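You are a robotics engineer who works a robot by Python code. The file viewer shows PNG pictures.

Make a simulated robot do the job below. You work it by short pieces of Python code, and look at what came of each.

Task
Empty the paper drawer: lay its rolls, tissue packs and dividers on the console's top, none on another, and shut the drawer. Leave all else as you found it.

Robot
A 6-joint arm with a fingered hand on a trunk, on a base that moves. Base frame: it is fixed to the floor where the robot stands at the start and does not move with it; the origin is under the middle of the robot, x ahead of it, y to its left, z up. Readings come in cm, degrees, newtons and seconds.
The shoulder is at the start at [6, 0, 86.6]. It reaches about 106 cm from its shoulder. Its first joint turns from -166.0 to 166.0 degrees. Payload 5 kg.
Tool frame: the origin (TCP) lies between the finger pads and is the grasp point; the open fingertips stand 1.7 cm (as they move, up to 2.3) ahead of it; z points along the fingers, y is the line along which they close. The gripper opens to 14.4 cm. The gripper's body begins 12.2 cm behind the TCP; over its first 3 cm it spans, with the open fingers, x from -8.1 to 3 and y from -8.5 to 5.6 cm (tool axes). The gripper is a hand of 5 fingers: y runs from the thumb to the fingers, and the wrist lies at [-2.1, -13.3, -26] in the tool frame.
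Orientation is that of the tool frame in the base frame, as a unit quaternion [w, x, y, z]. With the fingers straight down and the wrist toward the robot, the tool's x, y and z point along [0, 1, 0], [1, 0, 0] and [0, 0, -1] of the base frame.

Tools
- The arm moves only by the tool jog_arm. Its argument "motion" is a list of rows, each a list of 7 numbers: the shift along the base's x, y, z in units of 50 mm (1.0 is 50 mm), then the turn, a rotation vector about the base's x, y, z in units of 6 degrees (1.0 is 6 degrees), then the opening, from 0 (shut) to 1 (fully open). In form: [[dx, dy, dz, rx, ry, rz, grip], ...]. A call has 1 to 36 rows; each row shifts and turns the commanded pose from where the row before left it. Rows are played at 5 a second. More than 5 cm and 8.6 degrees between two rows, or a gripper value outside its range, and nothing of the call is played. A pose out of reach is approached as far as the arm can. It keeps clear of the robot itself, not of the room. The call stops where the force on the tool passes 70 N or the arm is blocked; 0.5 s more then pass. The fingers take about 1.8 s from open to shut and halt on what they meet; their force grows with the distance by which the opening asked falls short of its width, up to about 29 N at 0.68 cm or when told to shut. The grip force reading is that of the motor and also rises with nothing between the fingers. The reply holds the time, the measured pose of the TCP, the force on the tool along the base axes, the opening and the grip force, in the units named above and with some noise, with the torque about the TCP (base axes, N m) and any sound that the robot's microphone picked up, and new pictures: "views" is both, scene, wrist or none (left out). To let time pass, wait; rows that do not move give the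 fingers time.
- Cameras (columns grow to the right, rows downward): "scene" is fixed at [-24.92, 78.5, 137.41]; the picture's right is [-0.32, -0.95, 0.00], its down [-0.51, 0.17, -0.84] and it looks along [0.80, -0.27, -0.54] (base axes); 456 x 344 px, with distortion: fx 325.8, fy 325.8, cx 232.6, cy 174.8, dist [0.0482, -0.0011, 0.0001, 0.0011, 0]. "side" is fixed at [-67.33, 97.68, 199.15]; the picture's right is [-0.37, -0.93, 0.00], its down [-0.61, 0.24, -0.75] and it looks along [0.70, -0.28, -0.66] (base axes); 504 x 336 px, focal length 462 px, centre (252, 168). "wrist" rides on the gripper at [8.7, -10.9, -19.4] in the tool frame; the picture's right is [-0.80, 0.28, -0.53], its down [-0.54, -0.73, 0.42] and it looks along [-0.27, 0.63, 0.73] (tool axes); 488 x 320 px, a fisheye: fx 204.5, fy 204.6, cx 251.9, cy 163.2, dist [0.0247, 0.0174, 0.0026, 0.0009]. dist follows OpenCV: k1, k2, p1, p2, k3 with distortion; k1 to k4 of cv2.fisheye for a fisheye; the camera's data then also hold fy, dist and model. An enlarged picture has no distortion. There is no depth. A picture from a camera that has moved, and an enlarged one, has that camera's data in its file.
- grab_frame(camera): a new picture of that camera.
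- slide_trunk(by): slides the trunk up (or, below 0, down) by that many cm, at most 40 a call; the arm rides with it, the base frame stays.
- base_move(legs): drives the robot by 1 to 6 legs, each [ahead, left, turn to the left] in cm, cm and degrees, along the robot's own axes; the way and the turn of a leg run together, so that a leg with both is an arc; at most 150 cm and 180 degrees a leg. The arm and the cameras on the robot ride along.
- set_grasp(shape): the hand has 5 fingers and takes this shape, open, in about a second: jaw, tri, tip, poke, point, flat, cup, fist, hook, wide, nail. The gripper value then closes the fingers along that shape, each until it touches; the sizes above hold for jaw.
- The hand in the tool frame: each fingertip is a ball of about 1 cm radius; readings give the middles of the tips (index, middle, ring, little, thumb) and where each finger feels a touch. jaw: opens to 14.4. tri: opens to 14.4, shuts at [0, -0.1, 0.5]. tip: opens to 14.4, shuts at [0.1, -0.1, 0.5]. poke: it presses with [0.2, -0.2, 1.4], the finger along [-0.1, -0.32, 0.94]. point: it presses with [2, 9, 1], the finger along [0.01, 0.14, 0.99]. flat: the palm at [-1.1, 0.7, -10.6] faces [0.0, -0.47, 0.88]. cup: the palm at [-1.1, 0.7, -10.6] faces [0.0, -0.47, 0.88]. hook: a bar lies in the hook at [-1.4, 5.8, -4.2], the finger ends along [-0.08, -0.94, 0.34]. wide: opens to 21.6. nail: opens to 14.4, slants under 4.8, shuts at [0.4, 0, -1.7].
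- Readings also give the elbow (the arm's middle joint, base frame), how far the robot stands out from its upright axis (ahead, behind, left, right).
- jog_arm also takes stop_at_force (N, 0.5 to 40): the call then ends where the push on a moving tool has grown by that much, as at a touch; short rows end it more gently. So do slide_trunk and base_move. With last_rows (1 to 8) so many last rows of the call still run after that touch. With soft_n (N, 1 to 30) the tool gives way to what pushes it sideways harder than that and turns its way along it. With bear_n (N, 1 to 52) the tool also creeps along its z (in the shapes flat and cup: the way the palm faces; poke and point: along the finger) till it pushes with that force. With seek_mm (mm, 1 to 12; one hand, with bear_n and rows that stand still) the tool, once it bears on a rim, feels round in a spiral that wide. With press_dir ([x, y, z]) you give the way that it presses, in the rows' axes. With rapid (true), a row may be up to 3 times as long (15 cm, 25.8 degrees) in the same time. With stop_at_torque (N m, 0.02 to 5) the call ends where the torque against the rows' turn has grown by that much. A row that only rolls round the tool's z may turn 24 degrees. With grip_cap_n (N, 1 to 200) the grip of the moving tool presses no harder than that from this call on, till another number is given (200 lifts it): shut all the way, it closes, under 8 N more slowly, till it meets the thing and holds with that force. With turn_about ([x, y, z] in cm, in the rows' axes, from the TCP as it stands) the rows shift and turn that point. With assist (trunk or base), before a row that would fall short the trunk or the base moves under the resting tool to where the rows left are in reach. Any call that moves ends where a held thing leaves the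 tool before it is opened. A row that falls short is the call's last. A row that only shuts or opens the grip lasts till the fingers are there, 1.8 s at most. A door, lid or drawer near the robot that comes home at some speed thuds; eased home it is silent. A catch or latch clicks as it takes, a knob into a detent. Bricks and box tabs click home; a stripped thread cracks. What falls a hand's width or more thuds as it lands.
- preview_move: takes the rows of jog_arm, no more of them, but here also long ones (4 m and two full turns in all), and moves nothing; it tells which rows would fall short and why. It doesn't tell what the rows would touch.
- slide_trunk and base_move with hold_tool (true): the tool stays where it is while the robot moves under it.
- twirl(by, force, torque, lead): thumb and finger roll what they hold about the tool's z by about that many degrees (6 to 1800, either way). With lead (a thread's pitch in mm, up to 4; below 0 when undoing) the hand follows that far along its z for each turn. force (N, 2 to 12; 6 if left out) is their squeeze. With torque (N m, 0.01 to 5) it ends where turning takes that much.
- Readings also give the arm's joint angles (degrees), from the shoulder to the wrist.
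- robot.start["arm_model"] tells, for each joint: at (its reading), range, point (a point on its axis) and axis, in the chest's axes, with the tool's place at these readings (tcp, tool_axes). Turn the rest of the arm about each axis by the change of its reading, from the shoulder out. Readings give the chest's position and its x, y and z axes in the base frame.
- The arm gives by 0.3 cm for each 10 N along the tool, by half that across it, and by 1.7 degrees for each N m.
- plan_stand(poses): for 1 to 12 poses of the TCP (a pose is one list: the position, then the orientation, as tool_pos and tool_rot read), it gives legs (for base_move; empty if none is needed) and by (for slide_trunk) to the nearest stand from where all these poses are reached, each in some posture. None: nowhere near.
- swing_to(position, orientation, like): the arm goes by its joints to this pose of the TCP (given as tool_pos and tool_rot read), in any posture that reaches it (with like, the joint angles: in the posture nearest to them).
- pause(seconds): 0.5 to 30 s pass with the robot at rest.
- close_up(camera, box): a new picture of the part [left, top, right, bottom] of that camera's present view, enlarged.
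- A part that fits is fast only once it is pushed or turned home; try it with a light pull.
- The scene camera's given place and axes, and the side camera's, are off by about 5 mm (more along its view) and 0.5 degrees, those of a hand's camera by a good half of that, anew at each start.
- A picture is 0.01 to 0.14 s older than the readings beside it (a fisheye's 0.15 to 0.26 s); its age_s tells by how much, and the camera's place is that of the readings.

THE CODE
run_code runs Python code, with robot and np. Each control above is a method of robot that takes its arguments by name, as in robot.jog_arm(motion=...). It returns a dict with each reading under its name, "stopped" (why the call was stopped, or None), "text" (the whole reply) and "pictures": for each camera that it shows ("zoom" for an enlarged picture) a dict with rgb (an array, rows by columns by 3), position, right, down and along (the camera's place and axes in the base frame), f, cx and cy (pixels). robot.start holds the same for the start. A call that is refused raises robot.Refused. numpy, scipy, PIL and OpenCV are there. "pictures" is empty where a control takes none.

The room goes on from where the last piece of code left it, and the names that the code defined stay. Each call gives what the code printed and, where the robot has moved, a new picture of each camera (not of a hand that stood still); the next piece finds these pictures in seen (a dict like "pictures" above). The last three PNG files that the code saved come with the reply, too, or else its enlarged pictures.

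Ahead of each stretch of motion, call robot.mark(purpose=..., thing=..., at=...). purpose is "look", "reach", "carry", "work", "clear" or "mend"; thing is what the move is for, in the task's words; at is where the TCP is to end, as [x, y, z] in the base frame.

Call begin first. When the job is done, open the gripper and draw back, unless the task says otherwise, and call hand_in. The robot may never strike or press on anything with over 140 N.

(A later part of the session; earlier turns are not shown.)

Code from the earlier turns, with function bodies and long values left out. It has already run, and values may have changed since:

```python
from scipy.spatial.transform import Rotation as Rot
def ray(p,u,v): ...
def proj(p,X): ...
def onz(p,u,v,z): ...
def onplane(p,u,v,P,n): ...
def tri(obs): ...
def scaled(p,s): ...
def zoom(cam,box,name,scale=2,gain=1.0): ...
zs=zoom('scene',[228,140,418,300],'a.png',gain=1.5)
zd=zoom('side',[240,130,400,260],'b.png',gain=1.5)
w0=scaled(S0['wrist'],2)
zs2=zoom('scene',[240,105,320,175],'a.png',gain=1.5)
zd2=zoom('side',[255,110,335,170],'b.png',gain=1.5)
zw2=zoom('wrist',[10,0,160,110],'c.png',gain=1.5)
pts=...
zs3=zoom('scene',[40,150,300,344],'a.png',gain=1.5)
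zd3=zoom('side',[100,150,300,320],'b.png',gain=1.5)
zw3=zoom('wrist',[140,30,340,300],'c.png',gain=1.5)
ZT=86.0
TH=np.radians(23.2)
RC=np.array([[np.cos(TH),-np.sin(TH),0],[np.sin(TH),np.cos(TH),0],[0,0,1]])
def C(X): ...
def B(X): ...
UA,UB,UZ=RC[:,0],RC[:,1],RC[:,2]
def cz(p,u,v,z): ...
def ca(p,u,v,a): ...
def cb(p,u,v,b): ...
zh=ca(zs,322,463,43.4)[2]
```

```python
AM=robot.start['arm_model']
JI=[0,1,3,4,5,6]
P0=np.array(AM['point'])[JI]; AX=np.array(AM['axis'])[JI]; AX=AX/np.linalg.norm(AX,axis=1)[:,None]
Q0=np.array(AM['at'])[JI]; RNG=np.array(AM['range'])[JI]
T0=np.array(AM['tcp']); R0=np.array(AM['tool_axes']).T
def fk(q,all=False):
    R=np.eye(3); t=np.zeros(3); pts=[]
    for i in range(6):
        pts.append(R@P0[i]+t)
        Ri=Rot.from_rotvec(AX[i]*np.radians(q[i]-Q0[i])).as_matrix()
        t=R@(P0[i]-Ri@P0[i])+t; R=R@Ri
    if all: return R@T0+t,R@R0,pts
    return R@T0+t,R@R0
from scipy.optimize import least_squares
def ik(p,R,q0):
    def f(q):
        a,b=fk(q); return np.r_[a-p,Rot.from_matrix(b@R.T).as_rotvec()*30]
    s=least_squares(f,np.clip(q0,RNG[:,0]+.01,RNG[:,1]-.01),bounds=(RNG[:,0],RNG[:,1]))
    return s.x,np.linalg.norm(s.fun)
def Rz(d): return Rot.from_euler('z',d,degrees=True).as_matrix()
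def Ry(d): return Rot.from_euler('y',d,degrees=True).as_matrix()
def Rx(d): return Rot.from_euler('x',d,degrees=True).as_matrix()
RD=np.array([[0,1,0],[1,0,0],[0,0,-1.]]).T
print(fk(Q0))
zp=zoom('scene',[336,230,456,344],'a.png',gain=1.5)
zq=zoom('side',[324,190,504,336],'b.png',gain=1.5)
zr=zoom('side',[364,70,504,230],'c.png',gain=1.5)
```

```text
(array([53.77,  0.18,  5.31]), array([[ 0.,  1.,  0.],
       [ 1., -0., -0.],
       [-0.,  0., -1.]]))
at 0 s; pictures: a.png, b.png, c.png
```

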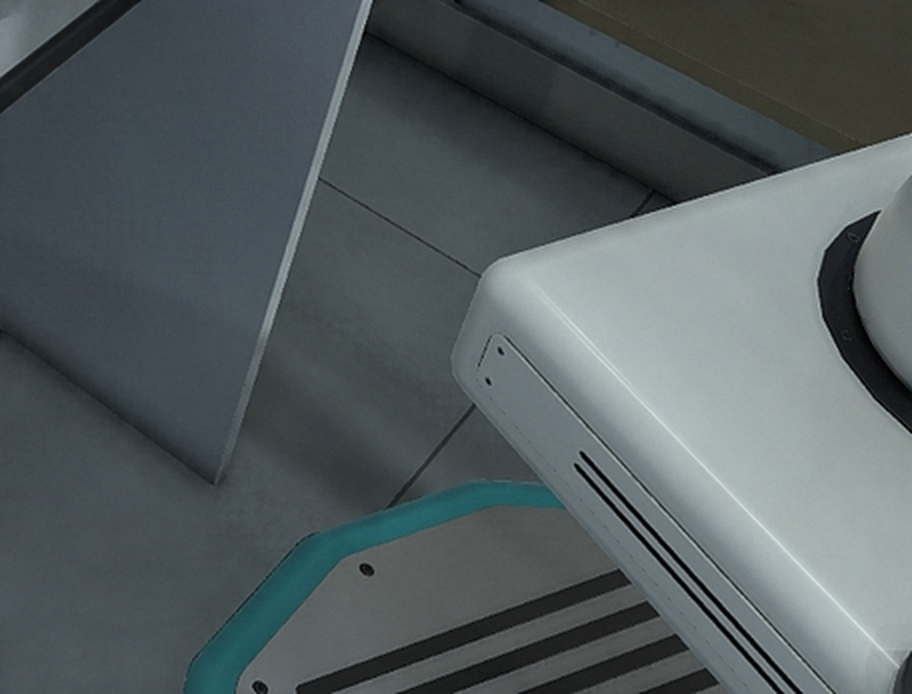

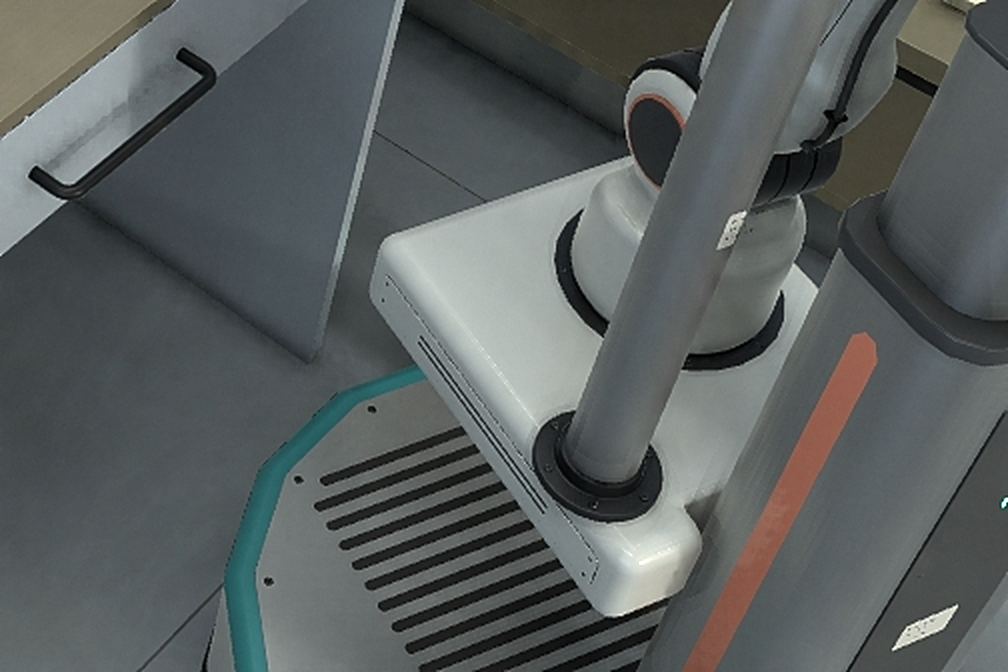

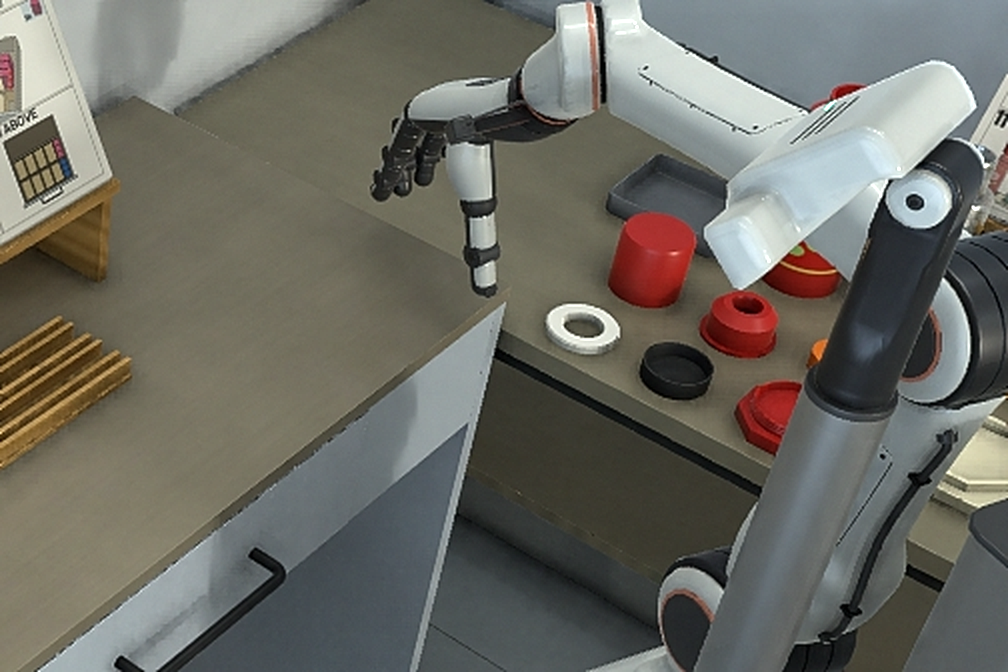

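```python
print(tri([(zp,497,262),(zq,388,238)]), tri([(zp,500,351),(zq,388,285)]), tri([(zp,583,455),(zq,420,339)]))
for z in (60,64,69.4):
    print(z,'arm base',onz(zq,670,275,z),'corner',onz(zq,390,240,z),'mast',onz(zq,598,465,z),'front',onz(zq,620,162,z))
print('floor: leg',cz(zp,217,484,0),cz(zq,313,362,0),'kick',cz(zp,370,35,0),cz(zp,680,205,0))
print('ring',tri([(zs,883,90),(zd,931,90),(zw3,604,900)]))
X=tri([(zs,883,90),(zd,931,90),(zw3,604,900)])[0]; zt2=X[2]-1.2
print('table edge',cz(zr,505,330,zt2),cz(zr,770,463,zt2),cz(zr,1000,590,zt2))
```

```text
(array([18.91, 17.12, 66.71]), [0.31, 0.31]) (array([16.8 , 17.79, 63.5 ]), [0.28, 0.28]) (array([11.32, 18.33, 63.52]), [0.3, 0.3])
60 arm base [10.95 -6.33 60.  ] corner [22.65 13.13 60.  ] mast [-2.02 10.4  60.  ] front [ 22.73 -10.19  60.  ]
64 arm base [ 8.7  -3.34 64.  ] corner [20.06 15.56 64.  ] mast [-3.89 12.91 64.  ] front [20.14 -7.09 64.  ]
69.4 arm base [ 5.66  0.7  69.4 ] corner [16.57 18.85 69.4 ] mast [-6.43 16.3  69.4 ] front [16.65 -2.9  69.4 ]
floor: leg [ 43.98 -24.25   0.  ] [ 43.27 -24.5    0.  ] kick [ 61.54 -80.24   0.  ] [ 31.99 -80.39   0.  ]
ring (array([ 46.98, -13.96,  80.93]), [0.39, 0.23, 0.43])
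table edge [ 43.06 -26.47  79.73] [ 15.47 -27.06  79.73] [ -5.86 -26.17  79.73]
at 0 s; pictures: none, as the robot has not moved
```

```python
def ori(yaw=0,ta=0,tb=0):
    # console frame: yaw about z from default; ta: fingers tilt toward +a ; tb: fingers tilt toward +b
    return Rx(tb)@Ry(-ta)@Rz(yaw)@RD
def simpath(base,chz,poses,q0,hd=0,n=8):
    q=np.array(q0,float); out=[]
    Rb=Rz(hd); o=np.array([base[0],base[1],chz])
    p0,R0_=fk(q)
    for p,R in poses:
        p1=Rb.T@(np.array(p)-o); R1=Rb.T@R
        rv=Rot.from_matrix(R1@R0_.T).as_rotvec(); worst=0
        for s in np.linspace(0,1,n+1)[1:]:
            q,e=ik(p0+(p1-p0)*s,Rot.from_rotvec(rv*s).as_matrix()@R0_,q); worst=max(worst,e)
        out.append((q.round(0),round(worst,2))); p0,R0_=p1,R1
    return out
for base in [(-16,12),(-16,30),(-22,15)]:
  for chz in (80,):
    for sg in (1,-1):
        print(base,chz,sg)
        for o in simpath(base,chz,[((38,20,95),ori(90*sg,15)),((37,21.6,88),ori(180,35)),((40,21.6,77),ori(180,35)),((25,21.6,77),ori(180,35)),((10,21.6,77),ori(180,35))],Q0): print('   ',o)
```

```text
(-16, 12) 80 1
    (array([   7.,   -2.,   90.,    8.,  101., -135.]), np.float64(0.0))
    (array([ -25.,   -6.,  104.,  -35.,   93., -172.]), np.float64(8.09))
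    (array([ -21.,    3.,  108.,  -29.,   79., -172.]), np.float64(7.79))
    (array([ -27.,  -18.,  128.,  -28.,   84., -172.]), np.float64(5.55))
    (array([ -38.,  -43.,  142.,  -30.,   99., -172.]), np.float64(3.16))
(-16, 12) 80 -1
    (array([-29.,  -0.,  90., -79., 119.,  81.]), np.float64(0.0))
    (array([-15.,  -1.,  94., -34., 107., 161.]), np.float64(0.0))
    (array([-14.,   6., 102., -25.,  88., 168.]), np.float64(0.0))
    (array([-19., -18., 125., -24.,  89., 172.]), np.float64(0.75))
    (array([-27., -44., 142., -28., 102., 172.]), np.float64(2.69))
(-16, 30) 80 1
    (array([  28.,    7.,   80.,   -2.,  122., -161.]), np.float64(0.0))
    (array([ -11.,  -11.,  115.,  -40.,   81., -172.]), np.float64(14.58))
    (array([  -7.,   -1.,  118.,  -35.,   68., -172.]), np.float64(14.2))
    (array([ -12.,  -24.,  138.,  -36.,   75., -172.]), np.float64(11.56))
    (array([ -28.,  -49.,  147.,  -43.,  103., -172.]), np.float64(11.61))
(-16, 30) 80 -1
    (array([ -5.,  -9.,  99., -68.,  97.,  73.]), np.float64(0.0))
    (array([  8.,  -3.,  96., -35., 107., 138.]), np.float64(0.0))
    (array([  8.,   4., 104., -26.,  88., 147.]), np.float64(0.0))
    (array([ 11., -20., 128., -26.,  89., 143.]), np.float64(0.0))
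    (array([ 21., -49., 145., -33., 104., 126.]), np.float64(0.0))
(-22, 15) 80 1
    (array([  10.,    9.,   78.,    6.,  105., -138.]), np.float64(0.0))
    (array([ -21.,    1.,   99.,  -35.,   89., -172.]), np.float64(10.03))
    (array([ -17.,   10.,  102.,  -30.,   76., -172.]), np.float64(9.71))
    (array([ -22.,  -11.,  123.,  -29.,   79., -172.]), np.float64(7.41))
    (array([ -31.,  -35.,  139.,  -30.,   91., -172.]), np.float64(5.3))
(-22, 15) 80 -1
    (array([-22.,   7.,  82., -77., 114.,  78.]), np.float64(0.0))
    (array([-10.,   8.,  84., -35., 109., 155.]), np.float64(0.0))
    (array([-10.,  14.,  92., -27.,  91., 163.]), np.float64(0.0))
    (array([-13., -10., 118., -25.,  87., 168.]), np.float64(0.0))
    (array([-21., -35., 138., -28.,  95., 172.]), np.float64(0.23))
at 0 s; pictures: none, as the robot has not moved
```

```python
last=robot.start
def upd(r):
    global last
    last=r; return r
def q2R(q): return Rot.from_quat([q[1],q[2],q[3],q[0]]).as_matrix()
def R2q(R):
    q=Rot.from_matrix(R).as_quat(); return [float(q[3]),float(q[0]),float(q[1]),float(q[2])]
def pose(): return C(last['tool_pos']),RC.T@q2R(last['tool_rot'])
def show(r=None):
    r=r or last
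    p=C(r['tool_pos']); R=RC.T@q2R(r['tool_rot'])
    print('t',r['clock'],'stopped',r['stopped'],'| tcp',p,'y',R[:,1],'z',R[:,2],'| F',C(r['force']),'T',C(r['torque']),'| w',r['gripper_width'],'gf',r['grasp_force'])
    print('   q',r['joint angles'],'chest',C(r['chest position']))
    known=('clock','tool_pos','tool_rot','force:','torque:','gripper_width','grasp_force','shape','fingertips','joint angles','elbow','trunk travel','robot x','stands out','chest ')
    for l in r['text'].split('\n'):
        if l.strip() and not l.startswith(known): print('   >',l)
def rows_for(wps,start=None,v=4.5,w=8.0):
    p,R=start if start is not None else pose()
    rows=[]
    for wp in wps:
        p1=np.array(wp[0],float) if wp[0] is not None else p
        R1=wp[1] if wp[1] is not None else R
        g=wp[2]; vv=wp[3] if len(wp)>3 else v
        rv=Rot.from_matrix(R1@R.T).as_rotvec(degrees=True)
        n=int(max(1,np.ceil(np.linalg.norm(p1-p)/vv-1e-6),np.ceil(np.linalg.norm(rv)/w-1e-6)))
        if len(wp)>4: n=max(n,wp[4])
        for i in range(n): rows.append([*(B(p1-p)/n/5),*(B(rv)/n/6),g])
        p,R=p1,R1
    return [[float(x) for x in r] for r in rows]
def go(wps,v=4.5,w=8.0,start=None,**kw):
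    rows=rows_for(wps,start,v,w)
    while rows:
        r=upd(robot.jog_arm(motion=rows[:36],**kw)); rows=rows[36:]
        if r['stopped']: break
    show(r); return r
def prev(wps,v=4.5,w=8.0):
    rows=rows_for(wps,None,v,w)
    if len(rows)>36: rows=rows_for(wps,None,15,25)
    r=robot.preview_move(motion=rows); print(len(rows),r['text'])
def mark(purpose,thing,at): robot.mark(purpose=purpose,thing=thing,at=[float(x) for x in B(at)])
def base_leg(a,b,hd=0):
    x,y,h=last['robot x, y, heading']
    tgt=B([a,b,0])[:2]; dth=np.degrees(TH)+hd-h
    d=tgt-np.array([x,y]); m=np.radians(h+dth/2)
    k=1 if abs(dth)<1e-3 else (np.radians(dth)/2)/np.sin(np.radians(dth)/2)
    return [float(k*(d[0]*np.cos(m)+d[1]*np.sin(m))),float(k*(-d[0]*np.sin(m)+d[1]*np.cos(m))),float(dth)]
leg=base_leg(-18,21); print(leg)
mark('reach','paper drawer',[36,21,92])
r=upd(robot.base_move(legs=[leg])); show(); print(r['robot x, y, heading'],C([*r['robot x, y, heading'][:2],0]))
```

```text
[-22.038927357624512, 16.93308409321227, 23.0]
t 2.0 stopped None | tcp [36.   20.21 91.86] y [ 1.   -0.01  0.  ] z [ 0.  0. -1.] | F [ 0.08  0.95 -0.8 ] T [0.02 0.   0.04] | w 14.36 gf 0.2
   q [3.1, -16.8, 0.0, 117.4, -10.4, 49.4, -17.3] chest [-17.89  20.52  86.57]
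[-24.51, 11.77, 22.4] [-17.89  20.47   0.  ]
at 2 s; pictures: scene, wrist, side
```

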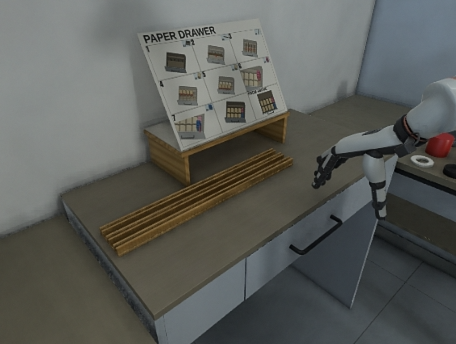

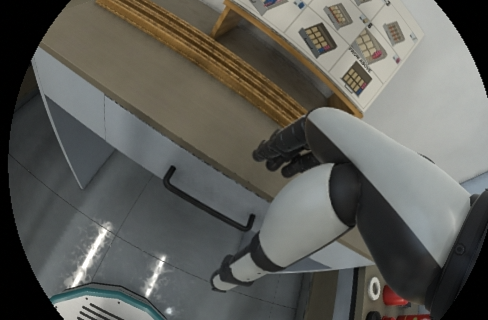

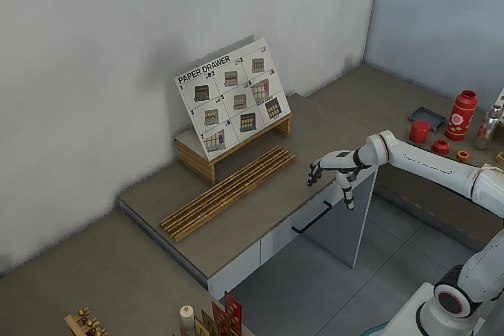

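```python
def wz(box,name,gain=1.5):
    p=zoom('wrist',box,name,gain=gain); p['tool']=(np.array(last['tool_pos']),q2R(last['tool_rot'])); p['cam']='wrist'; return p
for p in (zw2,zw3,w0): p['tool']=(np.array(robot.start['tool_pos']),q2R(robot.start['tool_rot'])); p['cam']='wrist'
for p in (zs,zs2,zs3): p['cam']='scene'
for p in (zd,zd2,zd3): p['cam']='side'
w1=wz([140,130,280,260],'a.png',2)
w2=wz([200,0,380,140],'b.png')
w3=wz([20,0,180,150],'c.png')
```

```text
at 2 s; pictures: a.png, b.png, c.png
```

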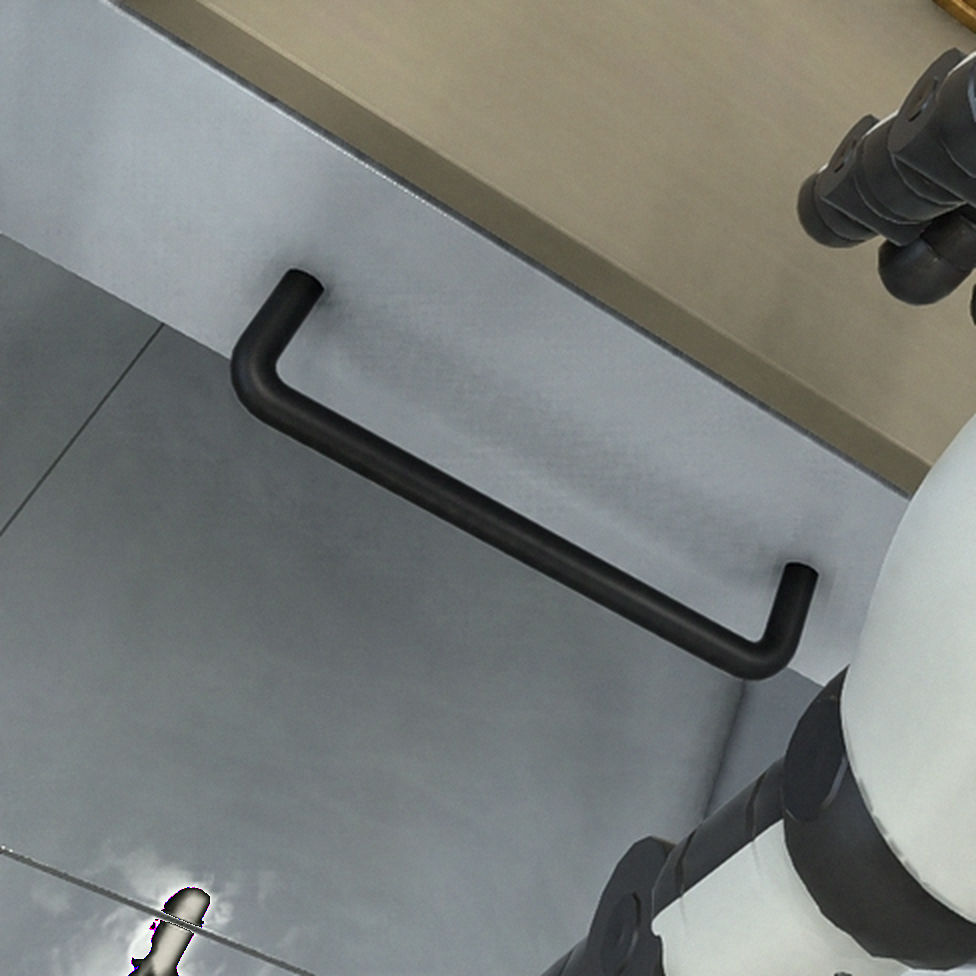

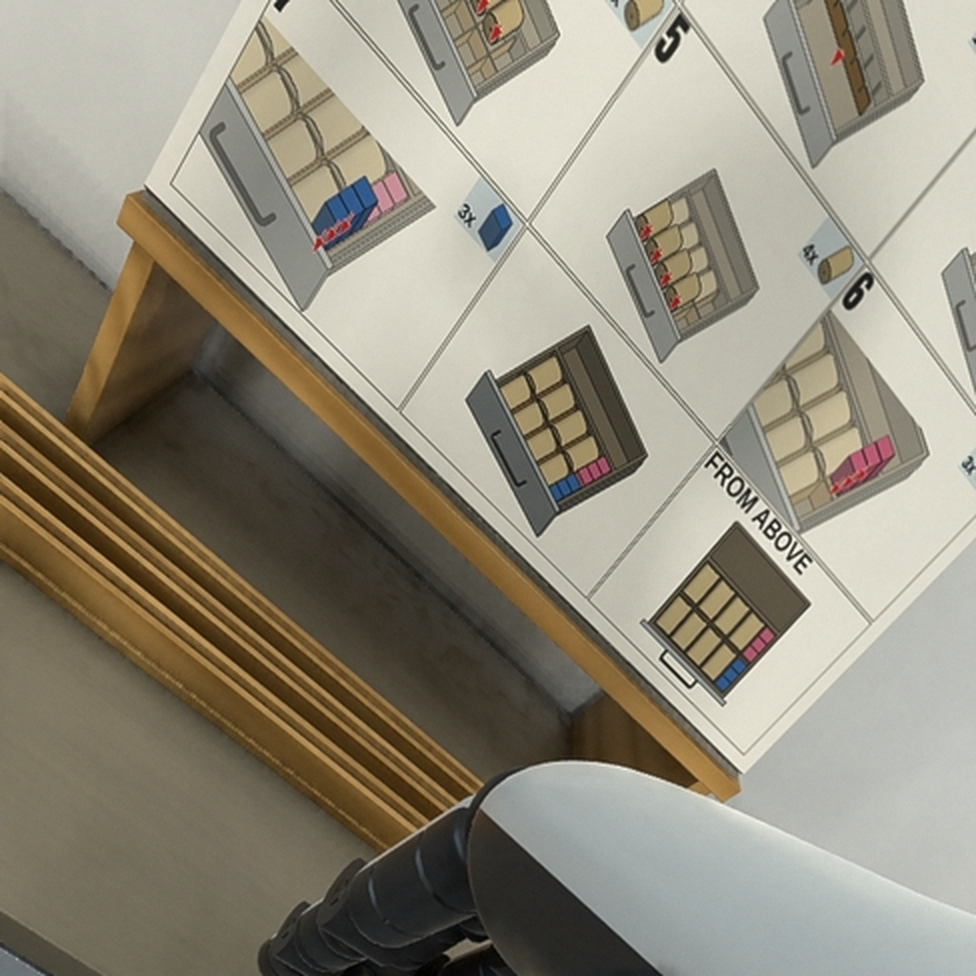

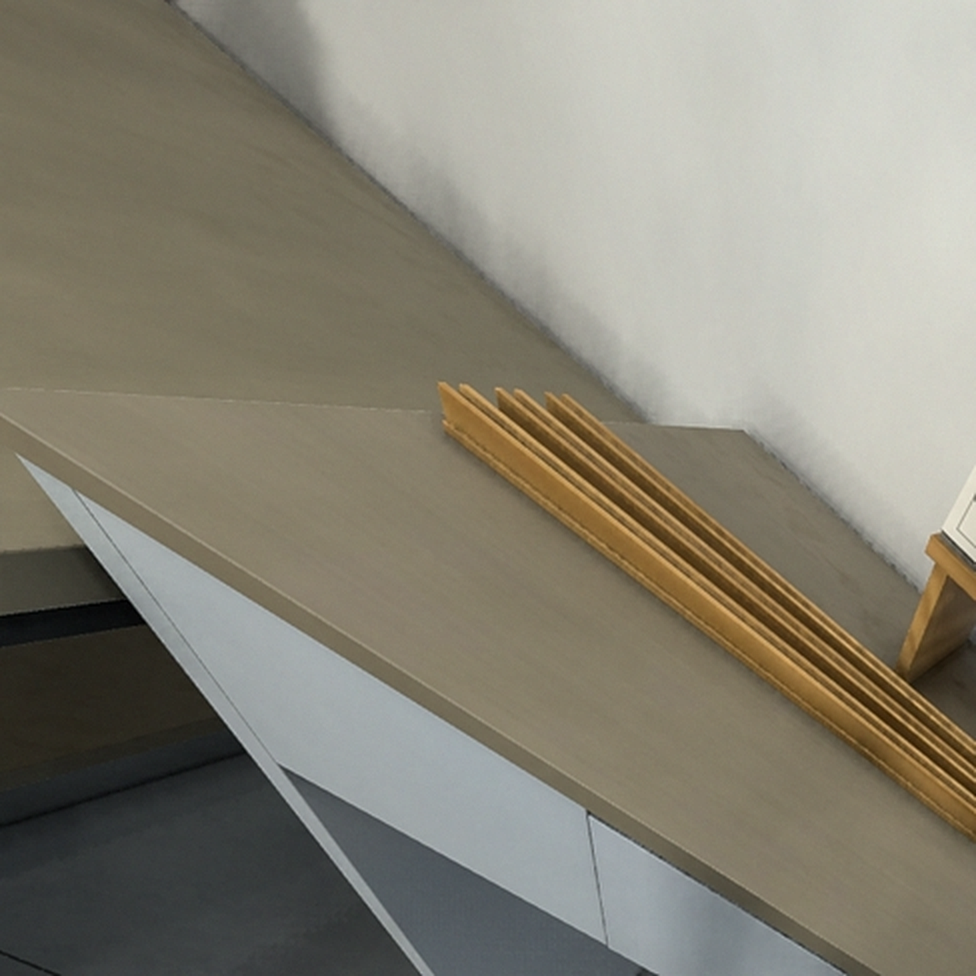

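```python
CORR={'scene':np.zeros(6),'side':np.zeros(6),'wrist':np.zeros(6)}
def corr(p,cr=None):
    cr=cr or CORR; c=cr[p['cam']]
    M=np.array([p['right'],p['down'],p['along']]).T
    Mt=M if p['cam']!='wrist' else p['tool'][1]
    dR=Rot.from_rotvec(Mt@np.radians(c[3:])).as_matrix()
    q=dict(p); M2=dR@M
    q['position']=np.array(p['position'])+Mt@c[:3]; q['right'],q['down'],q['along']=M2.T
    return q
LM={
'legR':[(zs2,501,374),(zd2,438,297),(zw2,669,796)],
'legL':[(zs2,480,381),(zd2,421,305),(zw2,641,783)],
'rackFR':[(zs2,585,591),(zd2,508,561),(zw2,143,858)],
'racktop':[(zs2,585,528),(zd2,506,509),(zw2,89,793)],
'stand':[(zs2,551,73),(zd2,478,35),(zw2,672,547),(w2,740,787)],
'cardc':[(zs2,505,44),(zd2,433,14),(zw2,619,456),(w2,743,753)],
'hL':[(zs,322,463),(zd,363,505),(w1,305,283)],
'hR':[(zs,498,332),(zd,528,372),(w1,801,573)],
'gapT':[(zs,127,512),(zd,197,565),(w3,587,812)],
'gapB':[(zs,123,692),(zd3,742,460),(w3,607,946)],
'rackFL':[(zs3,274,382),(zd3,413,364),(w3,443,430)],
'BL':[(zs3,72,163),(zd3,179,183),(w3,744,429)],
'standFL':[(zs3,512,136),(zd3,555,138),(w3,895,672)],
'BR':[(zs2,560,36),(zw3,524,151)],
'FLu':[(zs3,401,605),(zd3,537,514),(w3,17,453)],
'ring':[(zs,883,90),(zd,931,90),(zw3,604,900)],
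}
KNOWN=[]
def bundle():
    names=list(LM); X0=np.array([tri(LM[n])[0] for n in names])
    def f(x):
        cr={'scene':x[:6],'side':x[6:12],'wrist':x[12:18]}; X=x[18:].reshape(-1,3); res=[]
        cache={}
        def cp(p):
            if id(p) not in cache: cache[id(p)]=corr(p,cr)
            return cache[id(p)]
        for n,Xi in zip(names,X):
            for p,u,v in LM[n]:
                res+=list((proj(cp(p),Xi)-(u,v))/(2.0+(p['f']*0.002 if p['cam']=='wrist' else 0)))
        for Xi,p,u,v,s in KNOWN: res+=list((proj(cp(p),Xi)-(u,v))/s)
        res+=list(x[:6]/[.4,.4,.7,.35,.35,.35])+list(x[6:12]/[.4,.4,.7,.35,.35,.35])+list(x[12:18]/[.25,.25,.25,.2,.2,.2])
        return np.array(res)
    s=least_squares(f,np.r_[np.zeros(18),X0.ravel()],loss='soft_l1')
    x=s.x; CORR.update({'scene':x[:6],'side':x[6:12],'wrist':x[12:18]})
    print(CORR,'rms',np.sqrt(np.mean(s.fun**2)))
    out={}
    for n,Xi in zip(names,x[18:].reshape(-1,3)):
        out[n]=C(Xi); print(n,C(Xi),[round(float(np.linalg.norm(proj(corr(p),Xi)-(u,v))),1) for p,u,v in LM[n]])
    return out
L=bundle()
for uv in [(330,438),(500,528),(700,637)]: print(cz(corr(w1),*uv,L['hL'][2]))
for uv in [(180,0),(500,205),(930,466)]: print(cz(corr(w1),*uv,86))
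```

```text
{'scene': array([ 0.66,  0.06, -0.42,  0.18,  0.05,  0.01]), 'side': array([ 0.06, -0.05, -0.11,  0.2 ,  0.06, -0.01]), 'wrist': array([ 0.05,  0.21,  0.03,  0.05, -0.12,  0.04])} rms 0.4099665731297228
legR [71.02  0.95 86.46] [0.8, 1.3, 1.8]
legL [71.03  1.98 86.58] [1.3, 1.6, 1.2]
rackFR [59.49 10.38 86.48] [0.1, 0.3, 1.0]
racktop [59.77 10.36 88.6 ] [0.4, 0.4, 1.8]
stand [70.89 -0.05 97.33] [0.4, 0.4, 0.2, 1.4]
cardc [71.69  1.49 98.55] [0.9, 0.6, 2.0, 2.3]
hL [42.74 30.18 77.41] [0.2, 0.3, 0.2]
hR [42.77 12.21 77.38] [0.5, 0.7, 1.3]
gapT [42.92 46.11 84.39] [0.4, 0.7, 0.6]
gapB [42.79 46.11 70.44] [0.8, 1.3, 1.3]
rackFL [59.17 67.04 86.8 ] [0.5, 1.2, 1.3]
BL [90.32 68.54 86.55] [1.3, 2.7, 1.2]
standFL [70.81 41.91 87.05] [1.1, 0.3, 5.3]
BR [ 90.8  -26.02  86.35] [0.1, 0.2]
FLu [42.84 68.41 84.73] [0.4, 0.6, 0.1]
ring [ 37.53 -31.55  81.39] [2.7, 1.3, 1.6]
[39.07 27.3  77.41]
[39.14 21.91 77.41]
[39.15 14.86 77.41]
[42.8  35.59 86.  ]
[42.74 27.24 86.  ]
[43.04 13.68 86.  ]
at 2 s; pictures: none, as the robot has not moved
```

```python
ZT=86.5
RH=ori(180,35); zh=RH[:,2]
PG=np.array([39.15,20.2,77.4])+0.3*zh
pre=PG-6*zh
g=2.4/14.4
wps=[((35.5,20.2,92),ori(-90,17),g),(pre+[0,0,7],RH,g)]
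prev(wps)
mark('reach','paper drawer handle',PG)
go(wps,w=8.4)
r=upd(robot.slide_trunk(by=-7)); show(); print(r['fingertips'])
```

```text
24 every row is in reach
fingertips at the last pose, as now bent (base frame): [[19.5, 29.3, 84.1], [18.5, 31.6, 83.9], [17.2, 33.5, 84.4], [15.1, 35.0, 86.8], [31.4, 35.4, 93.6]]
t 6.9 stopped None | tcp [35.84 20.22 89.05] y [-0.82  0.   -0.58] z [ 0.58 -0.   -0.82] | F [-0.42  1.05  0.4 ] T [ 0.01 -0.02  0.02] | w 2.3 gf 0.0
   q [-3.0, -2.2, 0.0, 103.4, -29.1, 96.5, 153.2] chest [-17.89  20.55  86.58]
   > joints allow a turn about the tool's z of: [40.0, -120.0]
t 8.3 stopped None | tcp [35.79 20.22 82.08] y [-0.82 -0.   -0.58] z [ 0.58  0.   -0.82] | F [ 0.54 -0.77 -0.9 ] T [ 0.01 -0.02  0.  ] | w 2.3 gf 0.0
   q [-3.0, -2.0, 0.0, 103.2, -29.3, 96.8, 152.7] chest [-17.86  20.65  79.49]
[[0.83, 2.21, 0.58], [-1.61, 2.2, 0.56], [-3.92, 2.26, 0.04], [-6.11, 2.57, -1.71], [-0.03, -2.34, 0.41]]
at 8 s; pictures: scene, wrist, side
```

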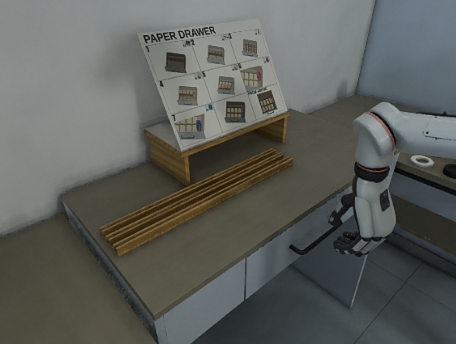

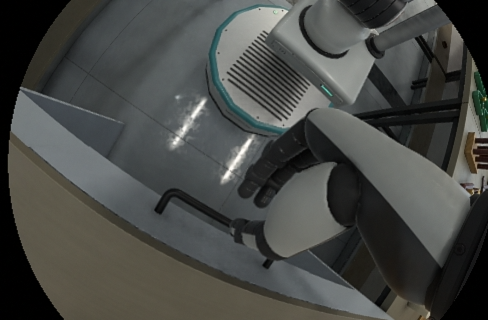

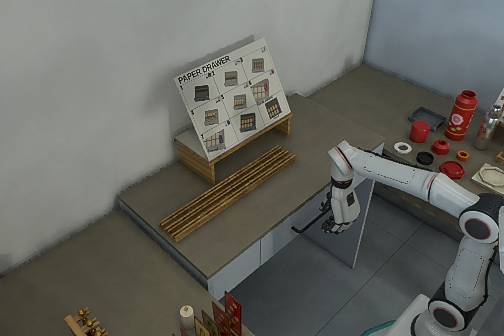

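```python
def fz(cam,box,name,gain=1.5):
    p=zoom(cam,box,name,gain=gain); p['cam']=cam; return p
w4=wz([140,150,300,290],'a.png',2)
s4=fz('scene',[300,170,420,270],'b.png',1.8)
d4=fz('side',[290,170,380,245],'c.png',1.8)
def tips(r=None):
    r=r or last
    return [np.array(r['tool_pos'])+q2R(r['tool_rot'])@np.array(t) for t in r['fingertips']]
for p in (w4,s4,d4):
    print([proj(corr(p),t).round() for t in tips()], proj(corr(p),B(L['hL'])),proj(corr(p),B(L['hR'])))
```

```text
[array([676., 270.]), array([755., 319.]), array([839., 356.]), array([954., 370.]), array([649., 459.])] [789.71 682.88] [220.73 389.28]
[array([365., 456.]), array([327., 487.]), array([301., 515.]), array([304., 538.]), array([278., 359.])] [-15.03 531.58] [266.52 322.98]
[array([476., 435.]), array([438., 467.]), array([409., 497.]), array([403., 524.]), array([396., 349.])] [124.69 516.76] [412.1  285.32]
at 8 s; pictures: a.png, b.png, c.png
```

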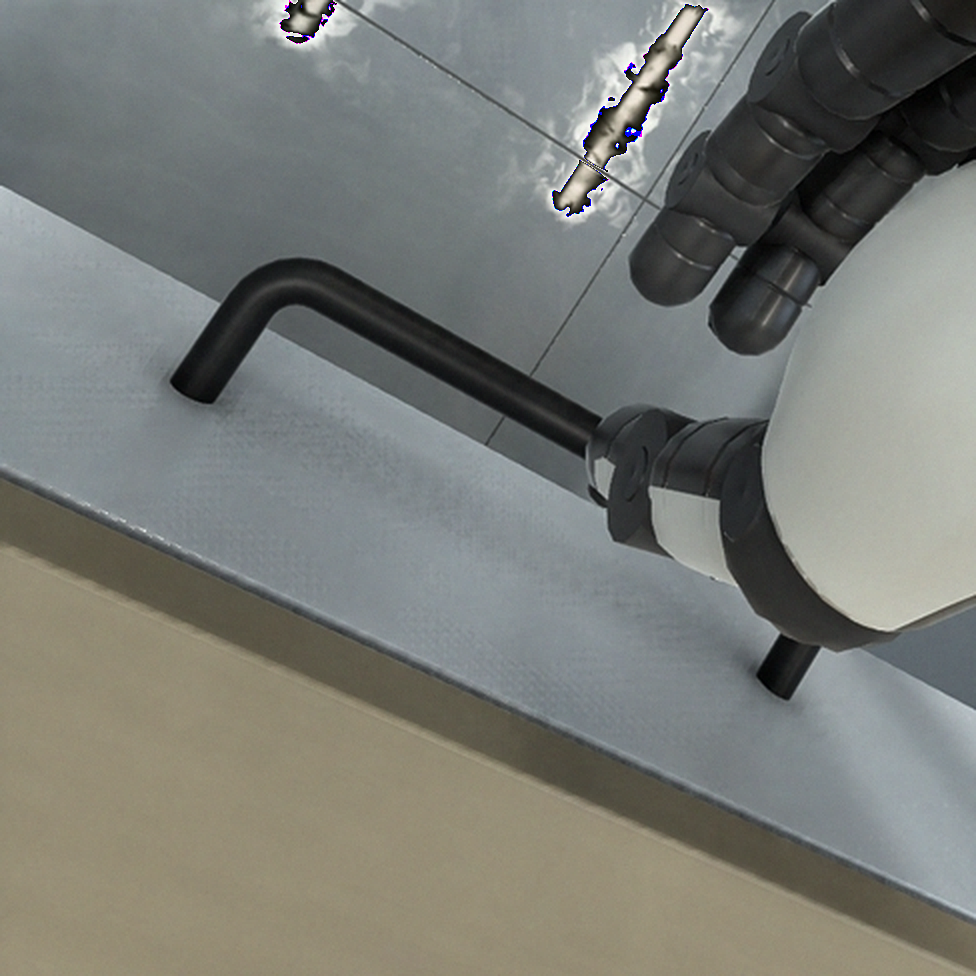

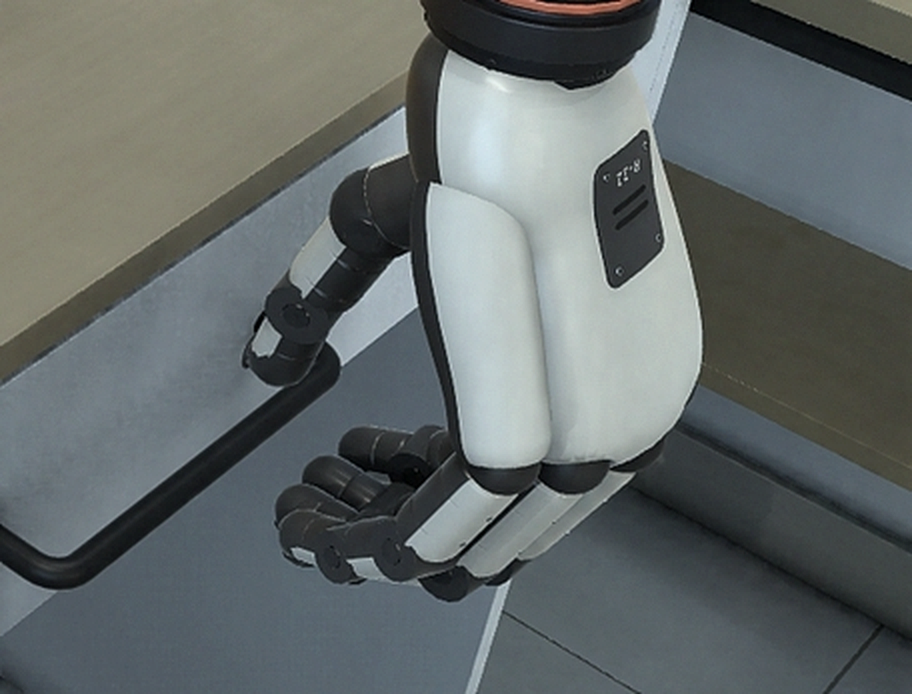

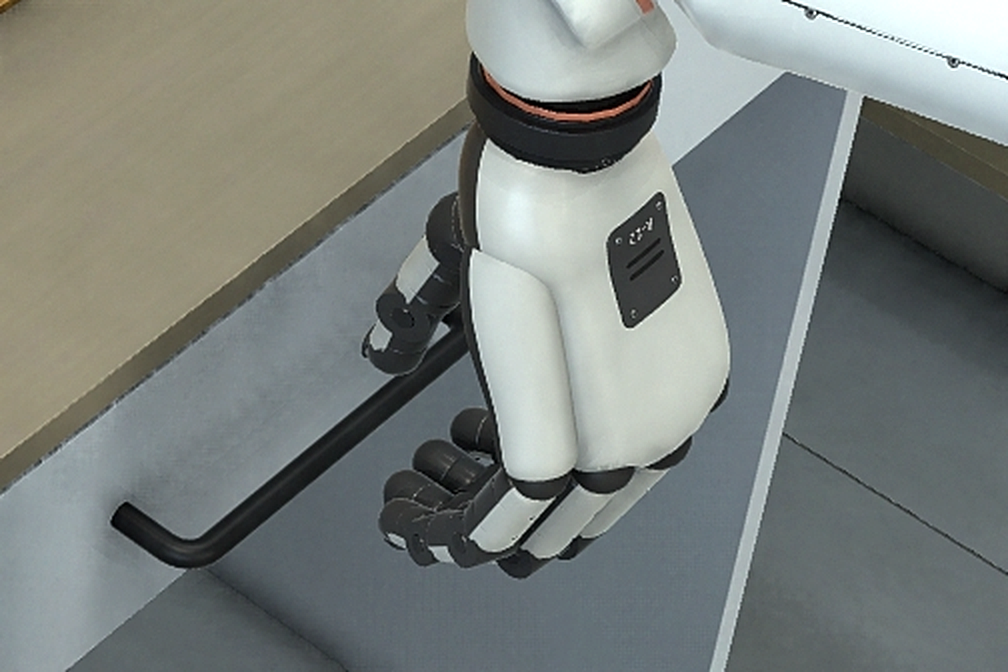

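```python
LM['hL'].append((w4,778,685)); LM['hR'].append((w4,195,389))
T=tips()
KNOWN+= [(T[0],w4,671,264,6),(T[1],w4,751,314,6),(T[0],s4,367,453,5),(T[1],s4,330,484,5),(T[4],s4,276,357,5),(T[0],d4,476,433,5),(T[1],d4,437,465,5),(T[4],d4,395,348,5)]
L=bundle()
for uv in [(360,305),(480,372),(570,422)]: print(cz(corr(w4),*uv,L['hL'][2]))
for uv in [(330,438),(500,528),(700,637)]: print(cz(corr(w1),*uv,L['hL'][2]))
for uv in [(0,543),(500,760),(976,975)]: print(cz(corr(w4),*uv,86.5))
```

```text
{'scene': array([ 0.62,  0.13, -0.38,  0.23,  0.07,  0.12]), 'side': array([ 0.04, -0.06, -0.25,  0.2 ,  0.06,  0.09]), 'wrist': array([-0.1 ,  0.31,  0.12,  0.03, -0.1 ,  0.07])} rms 0.41929470594659735
legR [71.13  0.78 86.34] [0.8, 1.3, 1.7]
legL [71.14  1.81 86.46] [1.3, 1.6, 1.1]
rackFR [59.6  10.24 86.35] [0.2, 0.3, 1.2]
racktop [59.87 10.23 88.47] [0.5, 0.4, 2.1]
stand [70.98 -0.23 97.23] [0.3, 0.4, 0.2, 1.3]
cardc [71.78  1.31 98.45] [1.0, 0.5, 2.0, 2.1]
hL [42.91 30.06 77.2 ] [0.5, 0.6, 0.9, 1.3]
hR [43.05 11.85 76.95] [1.0, 1.1, 1.4, 2.1]
gapT [43.09 46.02 84.19] [0.4, 0.5, 0.2]
gapB [42.98 46.03 70.2 ] [0.8, 1.3, 1.3]
rackFL [59.39 66.99 86.66] [0.5, 1.2, 1.2]
BL [90.62 68.46 86.45] [1.4, 2.8, 1.0]
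standFL [71.01 41.79 86.92] [1.0, 0.4, 5.5]
BR [ 90.9  -26.24  86.25] [0.0, 0.2]
FLu [43.02 68.39 84.57] [0.4, 0.7, 0.1]
ring [ 37.56 -31.8   81.17] [2.5, 1.3, 1.2]
[39.36 14.01 77.2 ]
[39.35 17.54 77.2 ]
[39.33 20.37 77.2 ]
[39.23 27.14 77.2 ]
[39.3  21.73 77.2 ]
[39.31 14.67 77.2 ]
[42.93 10.65 86.5 ]
[42.86 19.53 86.5 ]
[42.92 31.13 86.5 ]
at 8 s; pictures: none, as the robot has not moved
```

```python
ZT=86.35
PG=np.array([39.3,20.2,77.1])+0.3*zh
go([(PG-1.5*zh,RH,g,2.5),(PG,RH,g,0.8),(None,None,0)])
print(last['fingertips'])
```

```text
t 10.7 stopped None | tcp [39.6  20.23 76.73] y [-0.82  0.   -0.57] z [ 0.57 -0.   -0.82] | F [ 4.87  0.96 -0.1 ] T [-0.09  0.03  0.04] | w 0.31 gf 28.5
   q [-2.9, 5.6, 0.0, 102.0, -26.1, 88.7, 156.5] chest [-17.82  20.65  79.49]
   > touch: [[0.84, 0.43, 0.03], [-1.63, 0.5, 0.04], [-3.94, 0.49, -0.16], -, [-0.04, -0.64, -0.09]]
   > joints allow a turn about the tool's z of: [40.0, -140.0]
[[0.92, 0.87, 0.61], [-1.66, 1.05, 0.51], [-3.99, 1.28, 0.1], [-6.07, 0.78, -1.74], [0.0, -1.33, 0.42]]
at 11 s; pictures: scene, wrist, side
```

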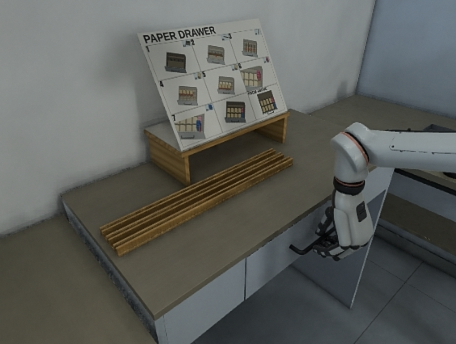

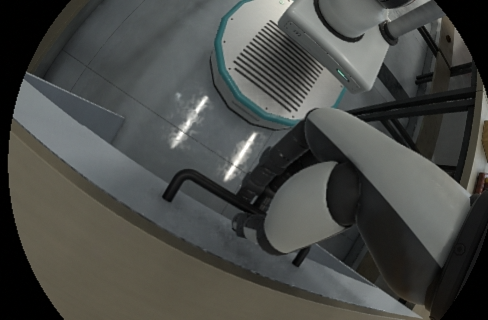

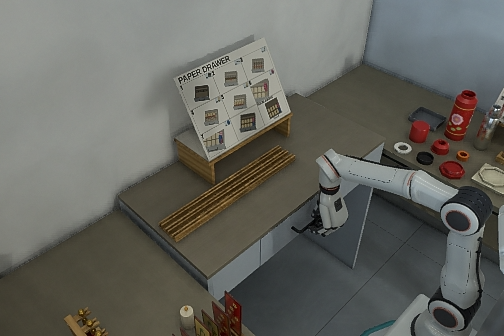

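```python
p,R=pose()
mark('work','paper drawer',p+[-30,0,0])
go([(p+[-1,0,0],R,0,0.5),(p+[-3,0,0],R,0,1.0),(p+[-23,0,0],R,0,2.0),(p+[-24,0,0],R,0,1.0)],soft_n=8)
print(last['fingertips'])
```

```text
t 13.5 stopped None | tcp [20.58 20.3  76.72] y [-0.82 -0.   -0.58] z [ 0.58 -0.   -0.82] | F [ 1.97  0.03 -0.8 ] T [-0.11  0.    0.19] | w 0.2 gf 28.7
   q [-4.5, -26.1, 0.0, 132.1, -26.9, 90.4, 157.1] chest [-17.91  20.64  79.49]
   > touch: [[1.01, 0.54, -0.21], [-1.61, 0.44, -0.17], [-3.96, 0.65, -0.3], [-6.22, 0.49, -0.86], [0.13, -0.49, -0.34]]
   > out of reach, approached as far as the arm can: row 13 (row 13: the arm would meet the robot's body; short by 2.0 cm and 0.0 degrees)
   > joints allow a turn about the tool's z of: [20.0, 0.0]
[[1.06, 0.85, 0.52], [-1.6, 1.0, 0.47], [-3.92, 1.37, 0.02], [-6.07, 0.78, -1.74], [-0.02, -1.1, 0.3]]
at 14 s; pictures: scene, wrist, side
```

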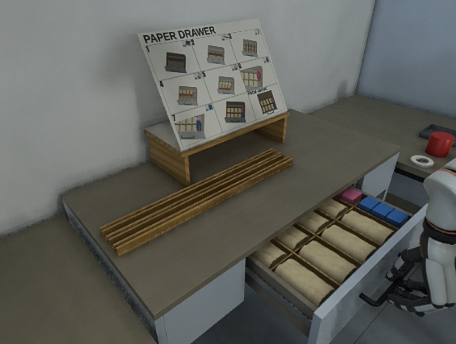

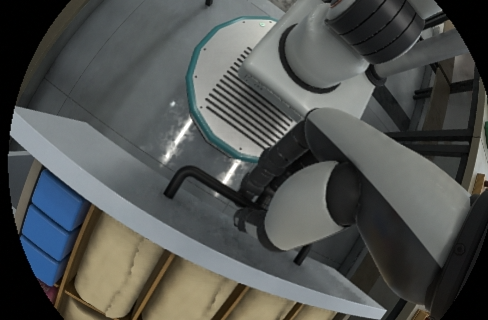

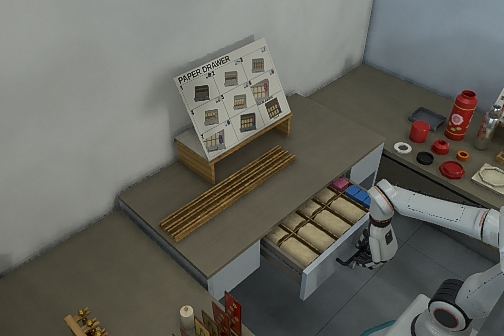

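```python
s5=fz('scene',[245,175,425,344],'a.png',1.6)
d5=fz('side',[260,170,390,300],'b.png',1.6)
w5=wz([20,150,240,320],'c.png',1.5)
p,R=pose()
prev([(p+[-12,0,0],R,0,2.0)])
prev([(p+[-12,0,0],ori(180,50),0,2.0)])
prev([(p+[-12,0,0],ori(180,20),0,2.0)])
```

```text
6 would fall short: row 1, 2, 3, 4, 5, 6 (row 1: the arm would meet the robot's body; short by 2.0 cm and 0.0 degrees; no clear posture reaches the last pose from here; it does with the base -14.1 cm ahead and 14.1 to the left; it does with the tool turned by [-24.0, 13.0, -12.0] degrees about the base axes; with assist the robot looks for a place from which the rows are in reach)
fingertips at the last pose, as now bent (base frame): [[-0.1, 20.8, 75.8], [-1.3, 23.2, 75.9], [-2.6, 25.1, 76.0], [-4.0, 26.9, 77.8], [0.8, 22.3, 77.2]]
6 would fall short: row 1, 2, 3, 4, 5, 6 (row 1: the arm would meet the robot's body; short by 2.0 cm and 2.0 degrees; no clear posture reaches the last pose from here; it does with the base 0.0 cm ahead and -10.0 to the left and the trunk moved by -15.0; with assist the robot looks for a place from which the rows are in reach)
fingertips at the last pose, as now bent (base frame): [[0.1, 21.0, 75.8], [-1.0, 23.3, 75.8], [-2.4, 25.2, 75.8], [-4.2, 26.8, 77.4], [0.7, 22.3, 77.5]]
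6 would fall short: row 1, 2, 3, 4, 5, 6 (row 1: the arm would meet the robot's body; short by 1.9 cm and 2.0 degrees; no clear posture reaches the last pose from here; it does with the base -7.1 cm ahead and 7.1 to the left; it does with the tool turned by [-13.0, 6.0, -4.0] degrees about the base axes; with assist the robot looks for a place from which the rows are in reach)
fingertips at the last pose, as now bent (base frame): [[-0.4, 20.7, 76.0], [-1.5, 23.1, 76.1], [-2.8, 25.0, 76.3], [-3.8, 27.0, 78.2], [0.9, 22.4, 76.9]]
at 14 s; pictures: scene, wrist, side, a.png, b.png, c.png
```

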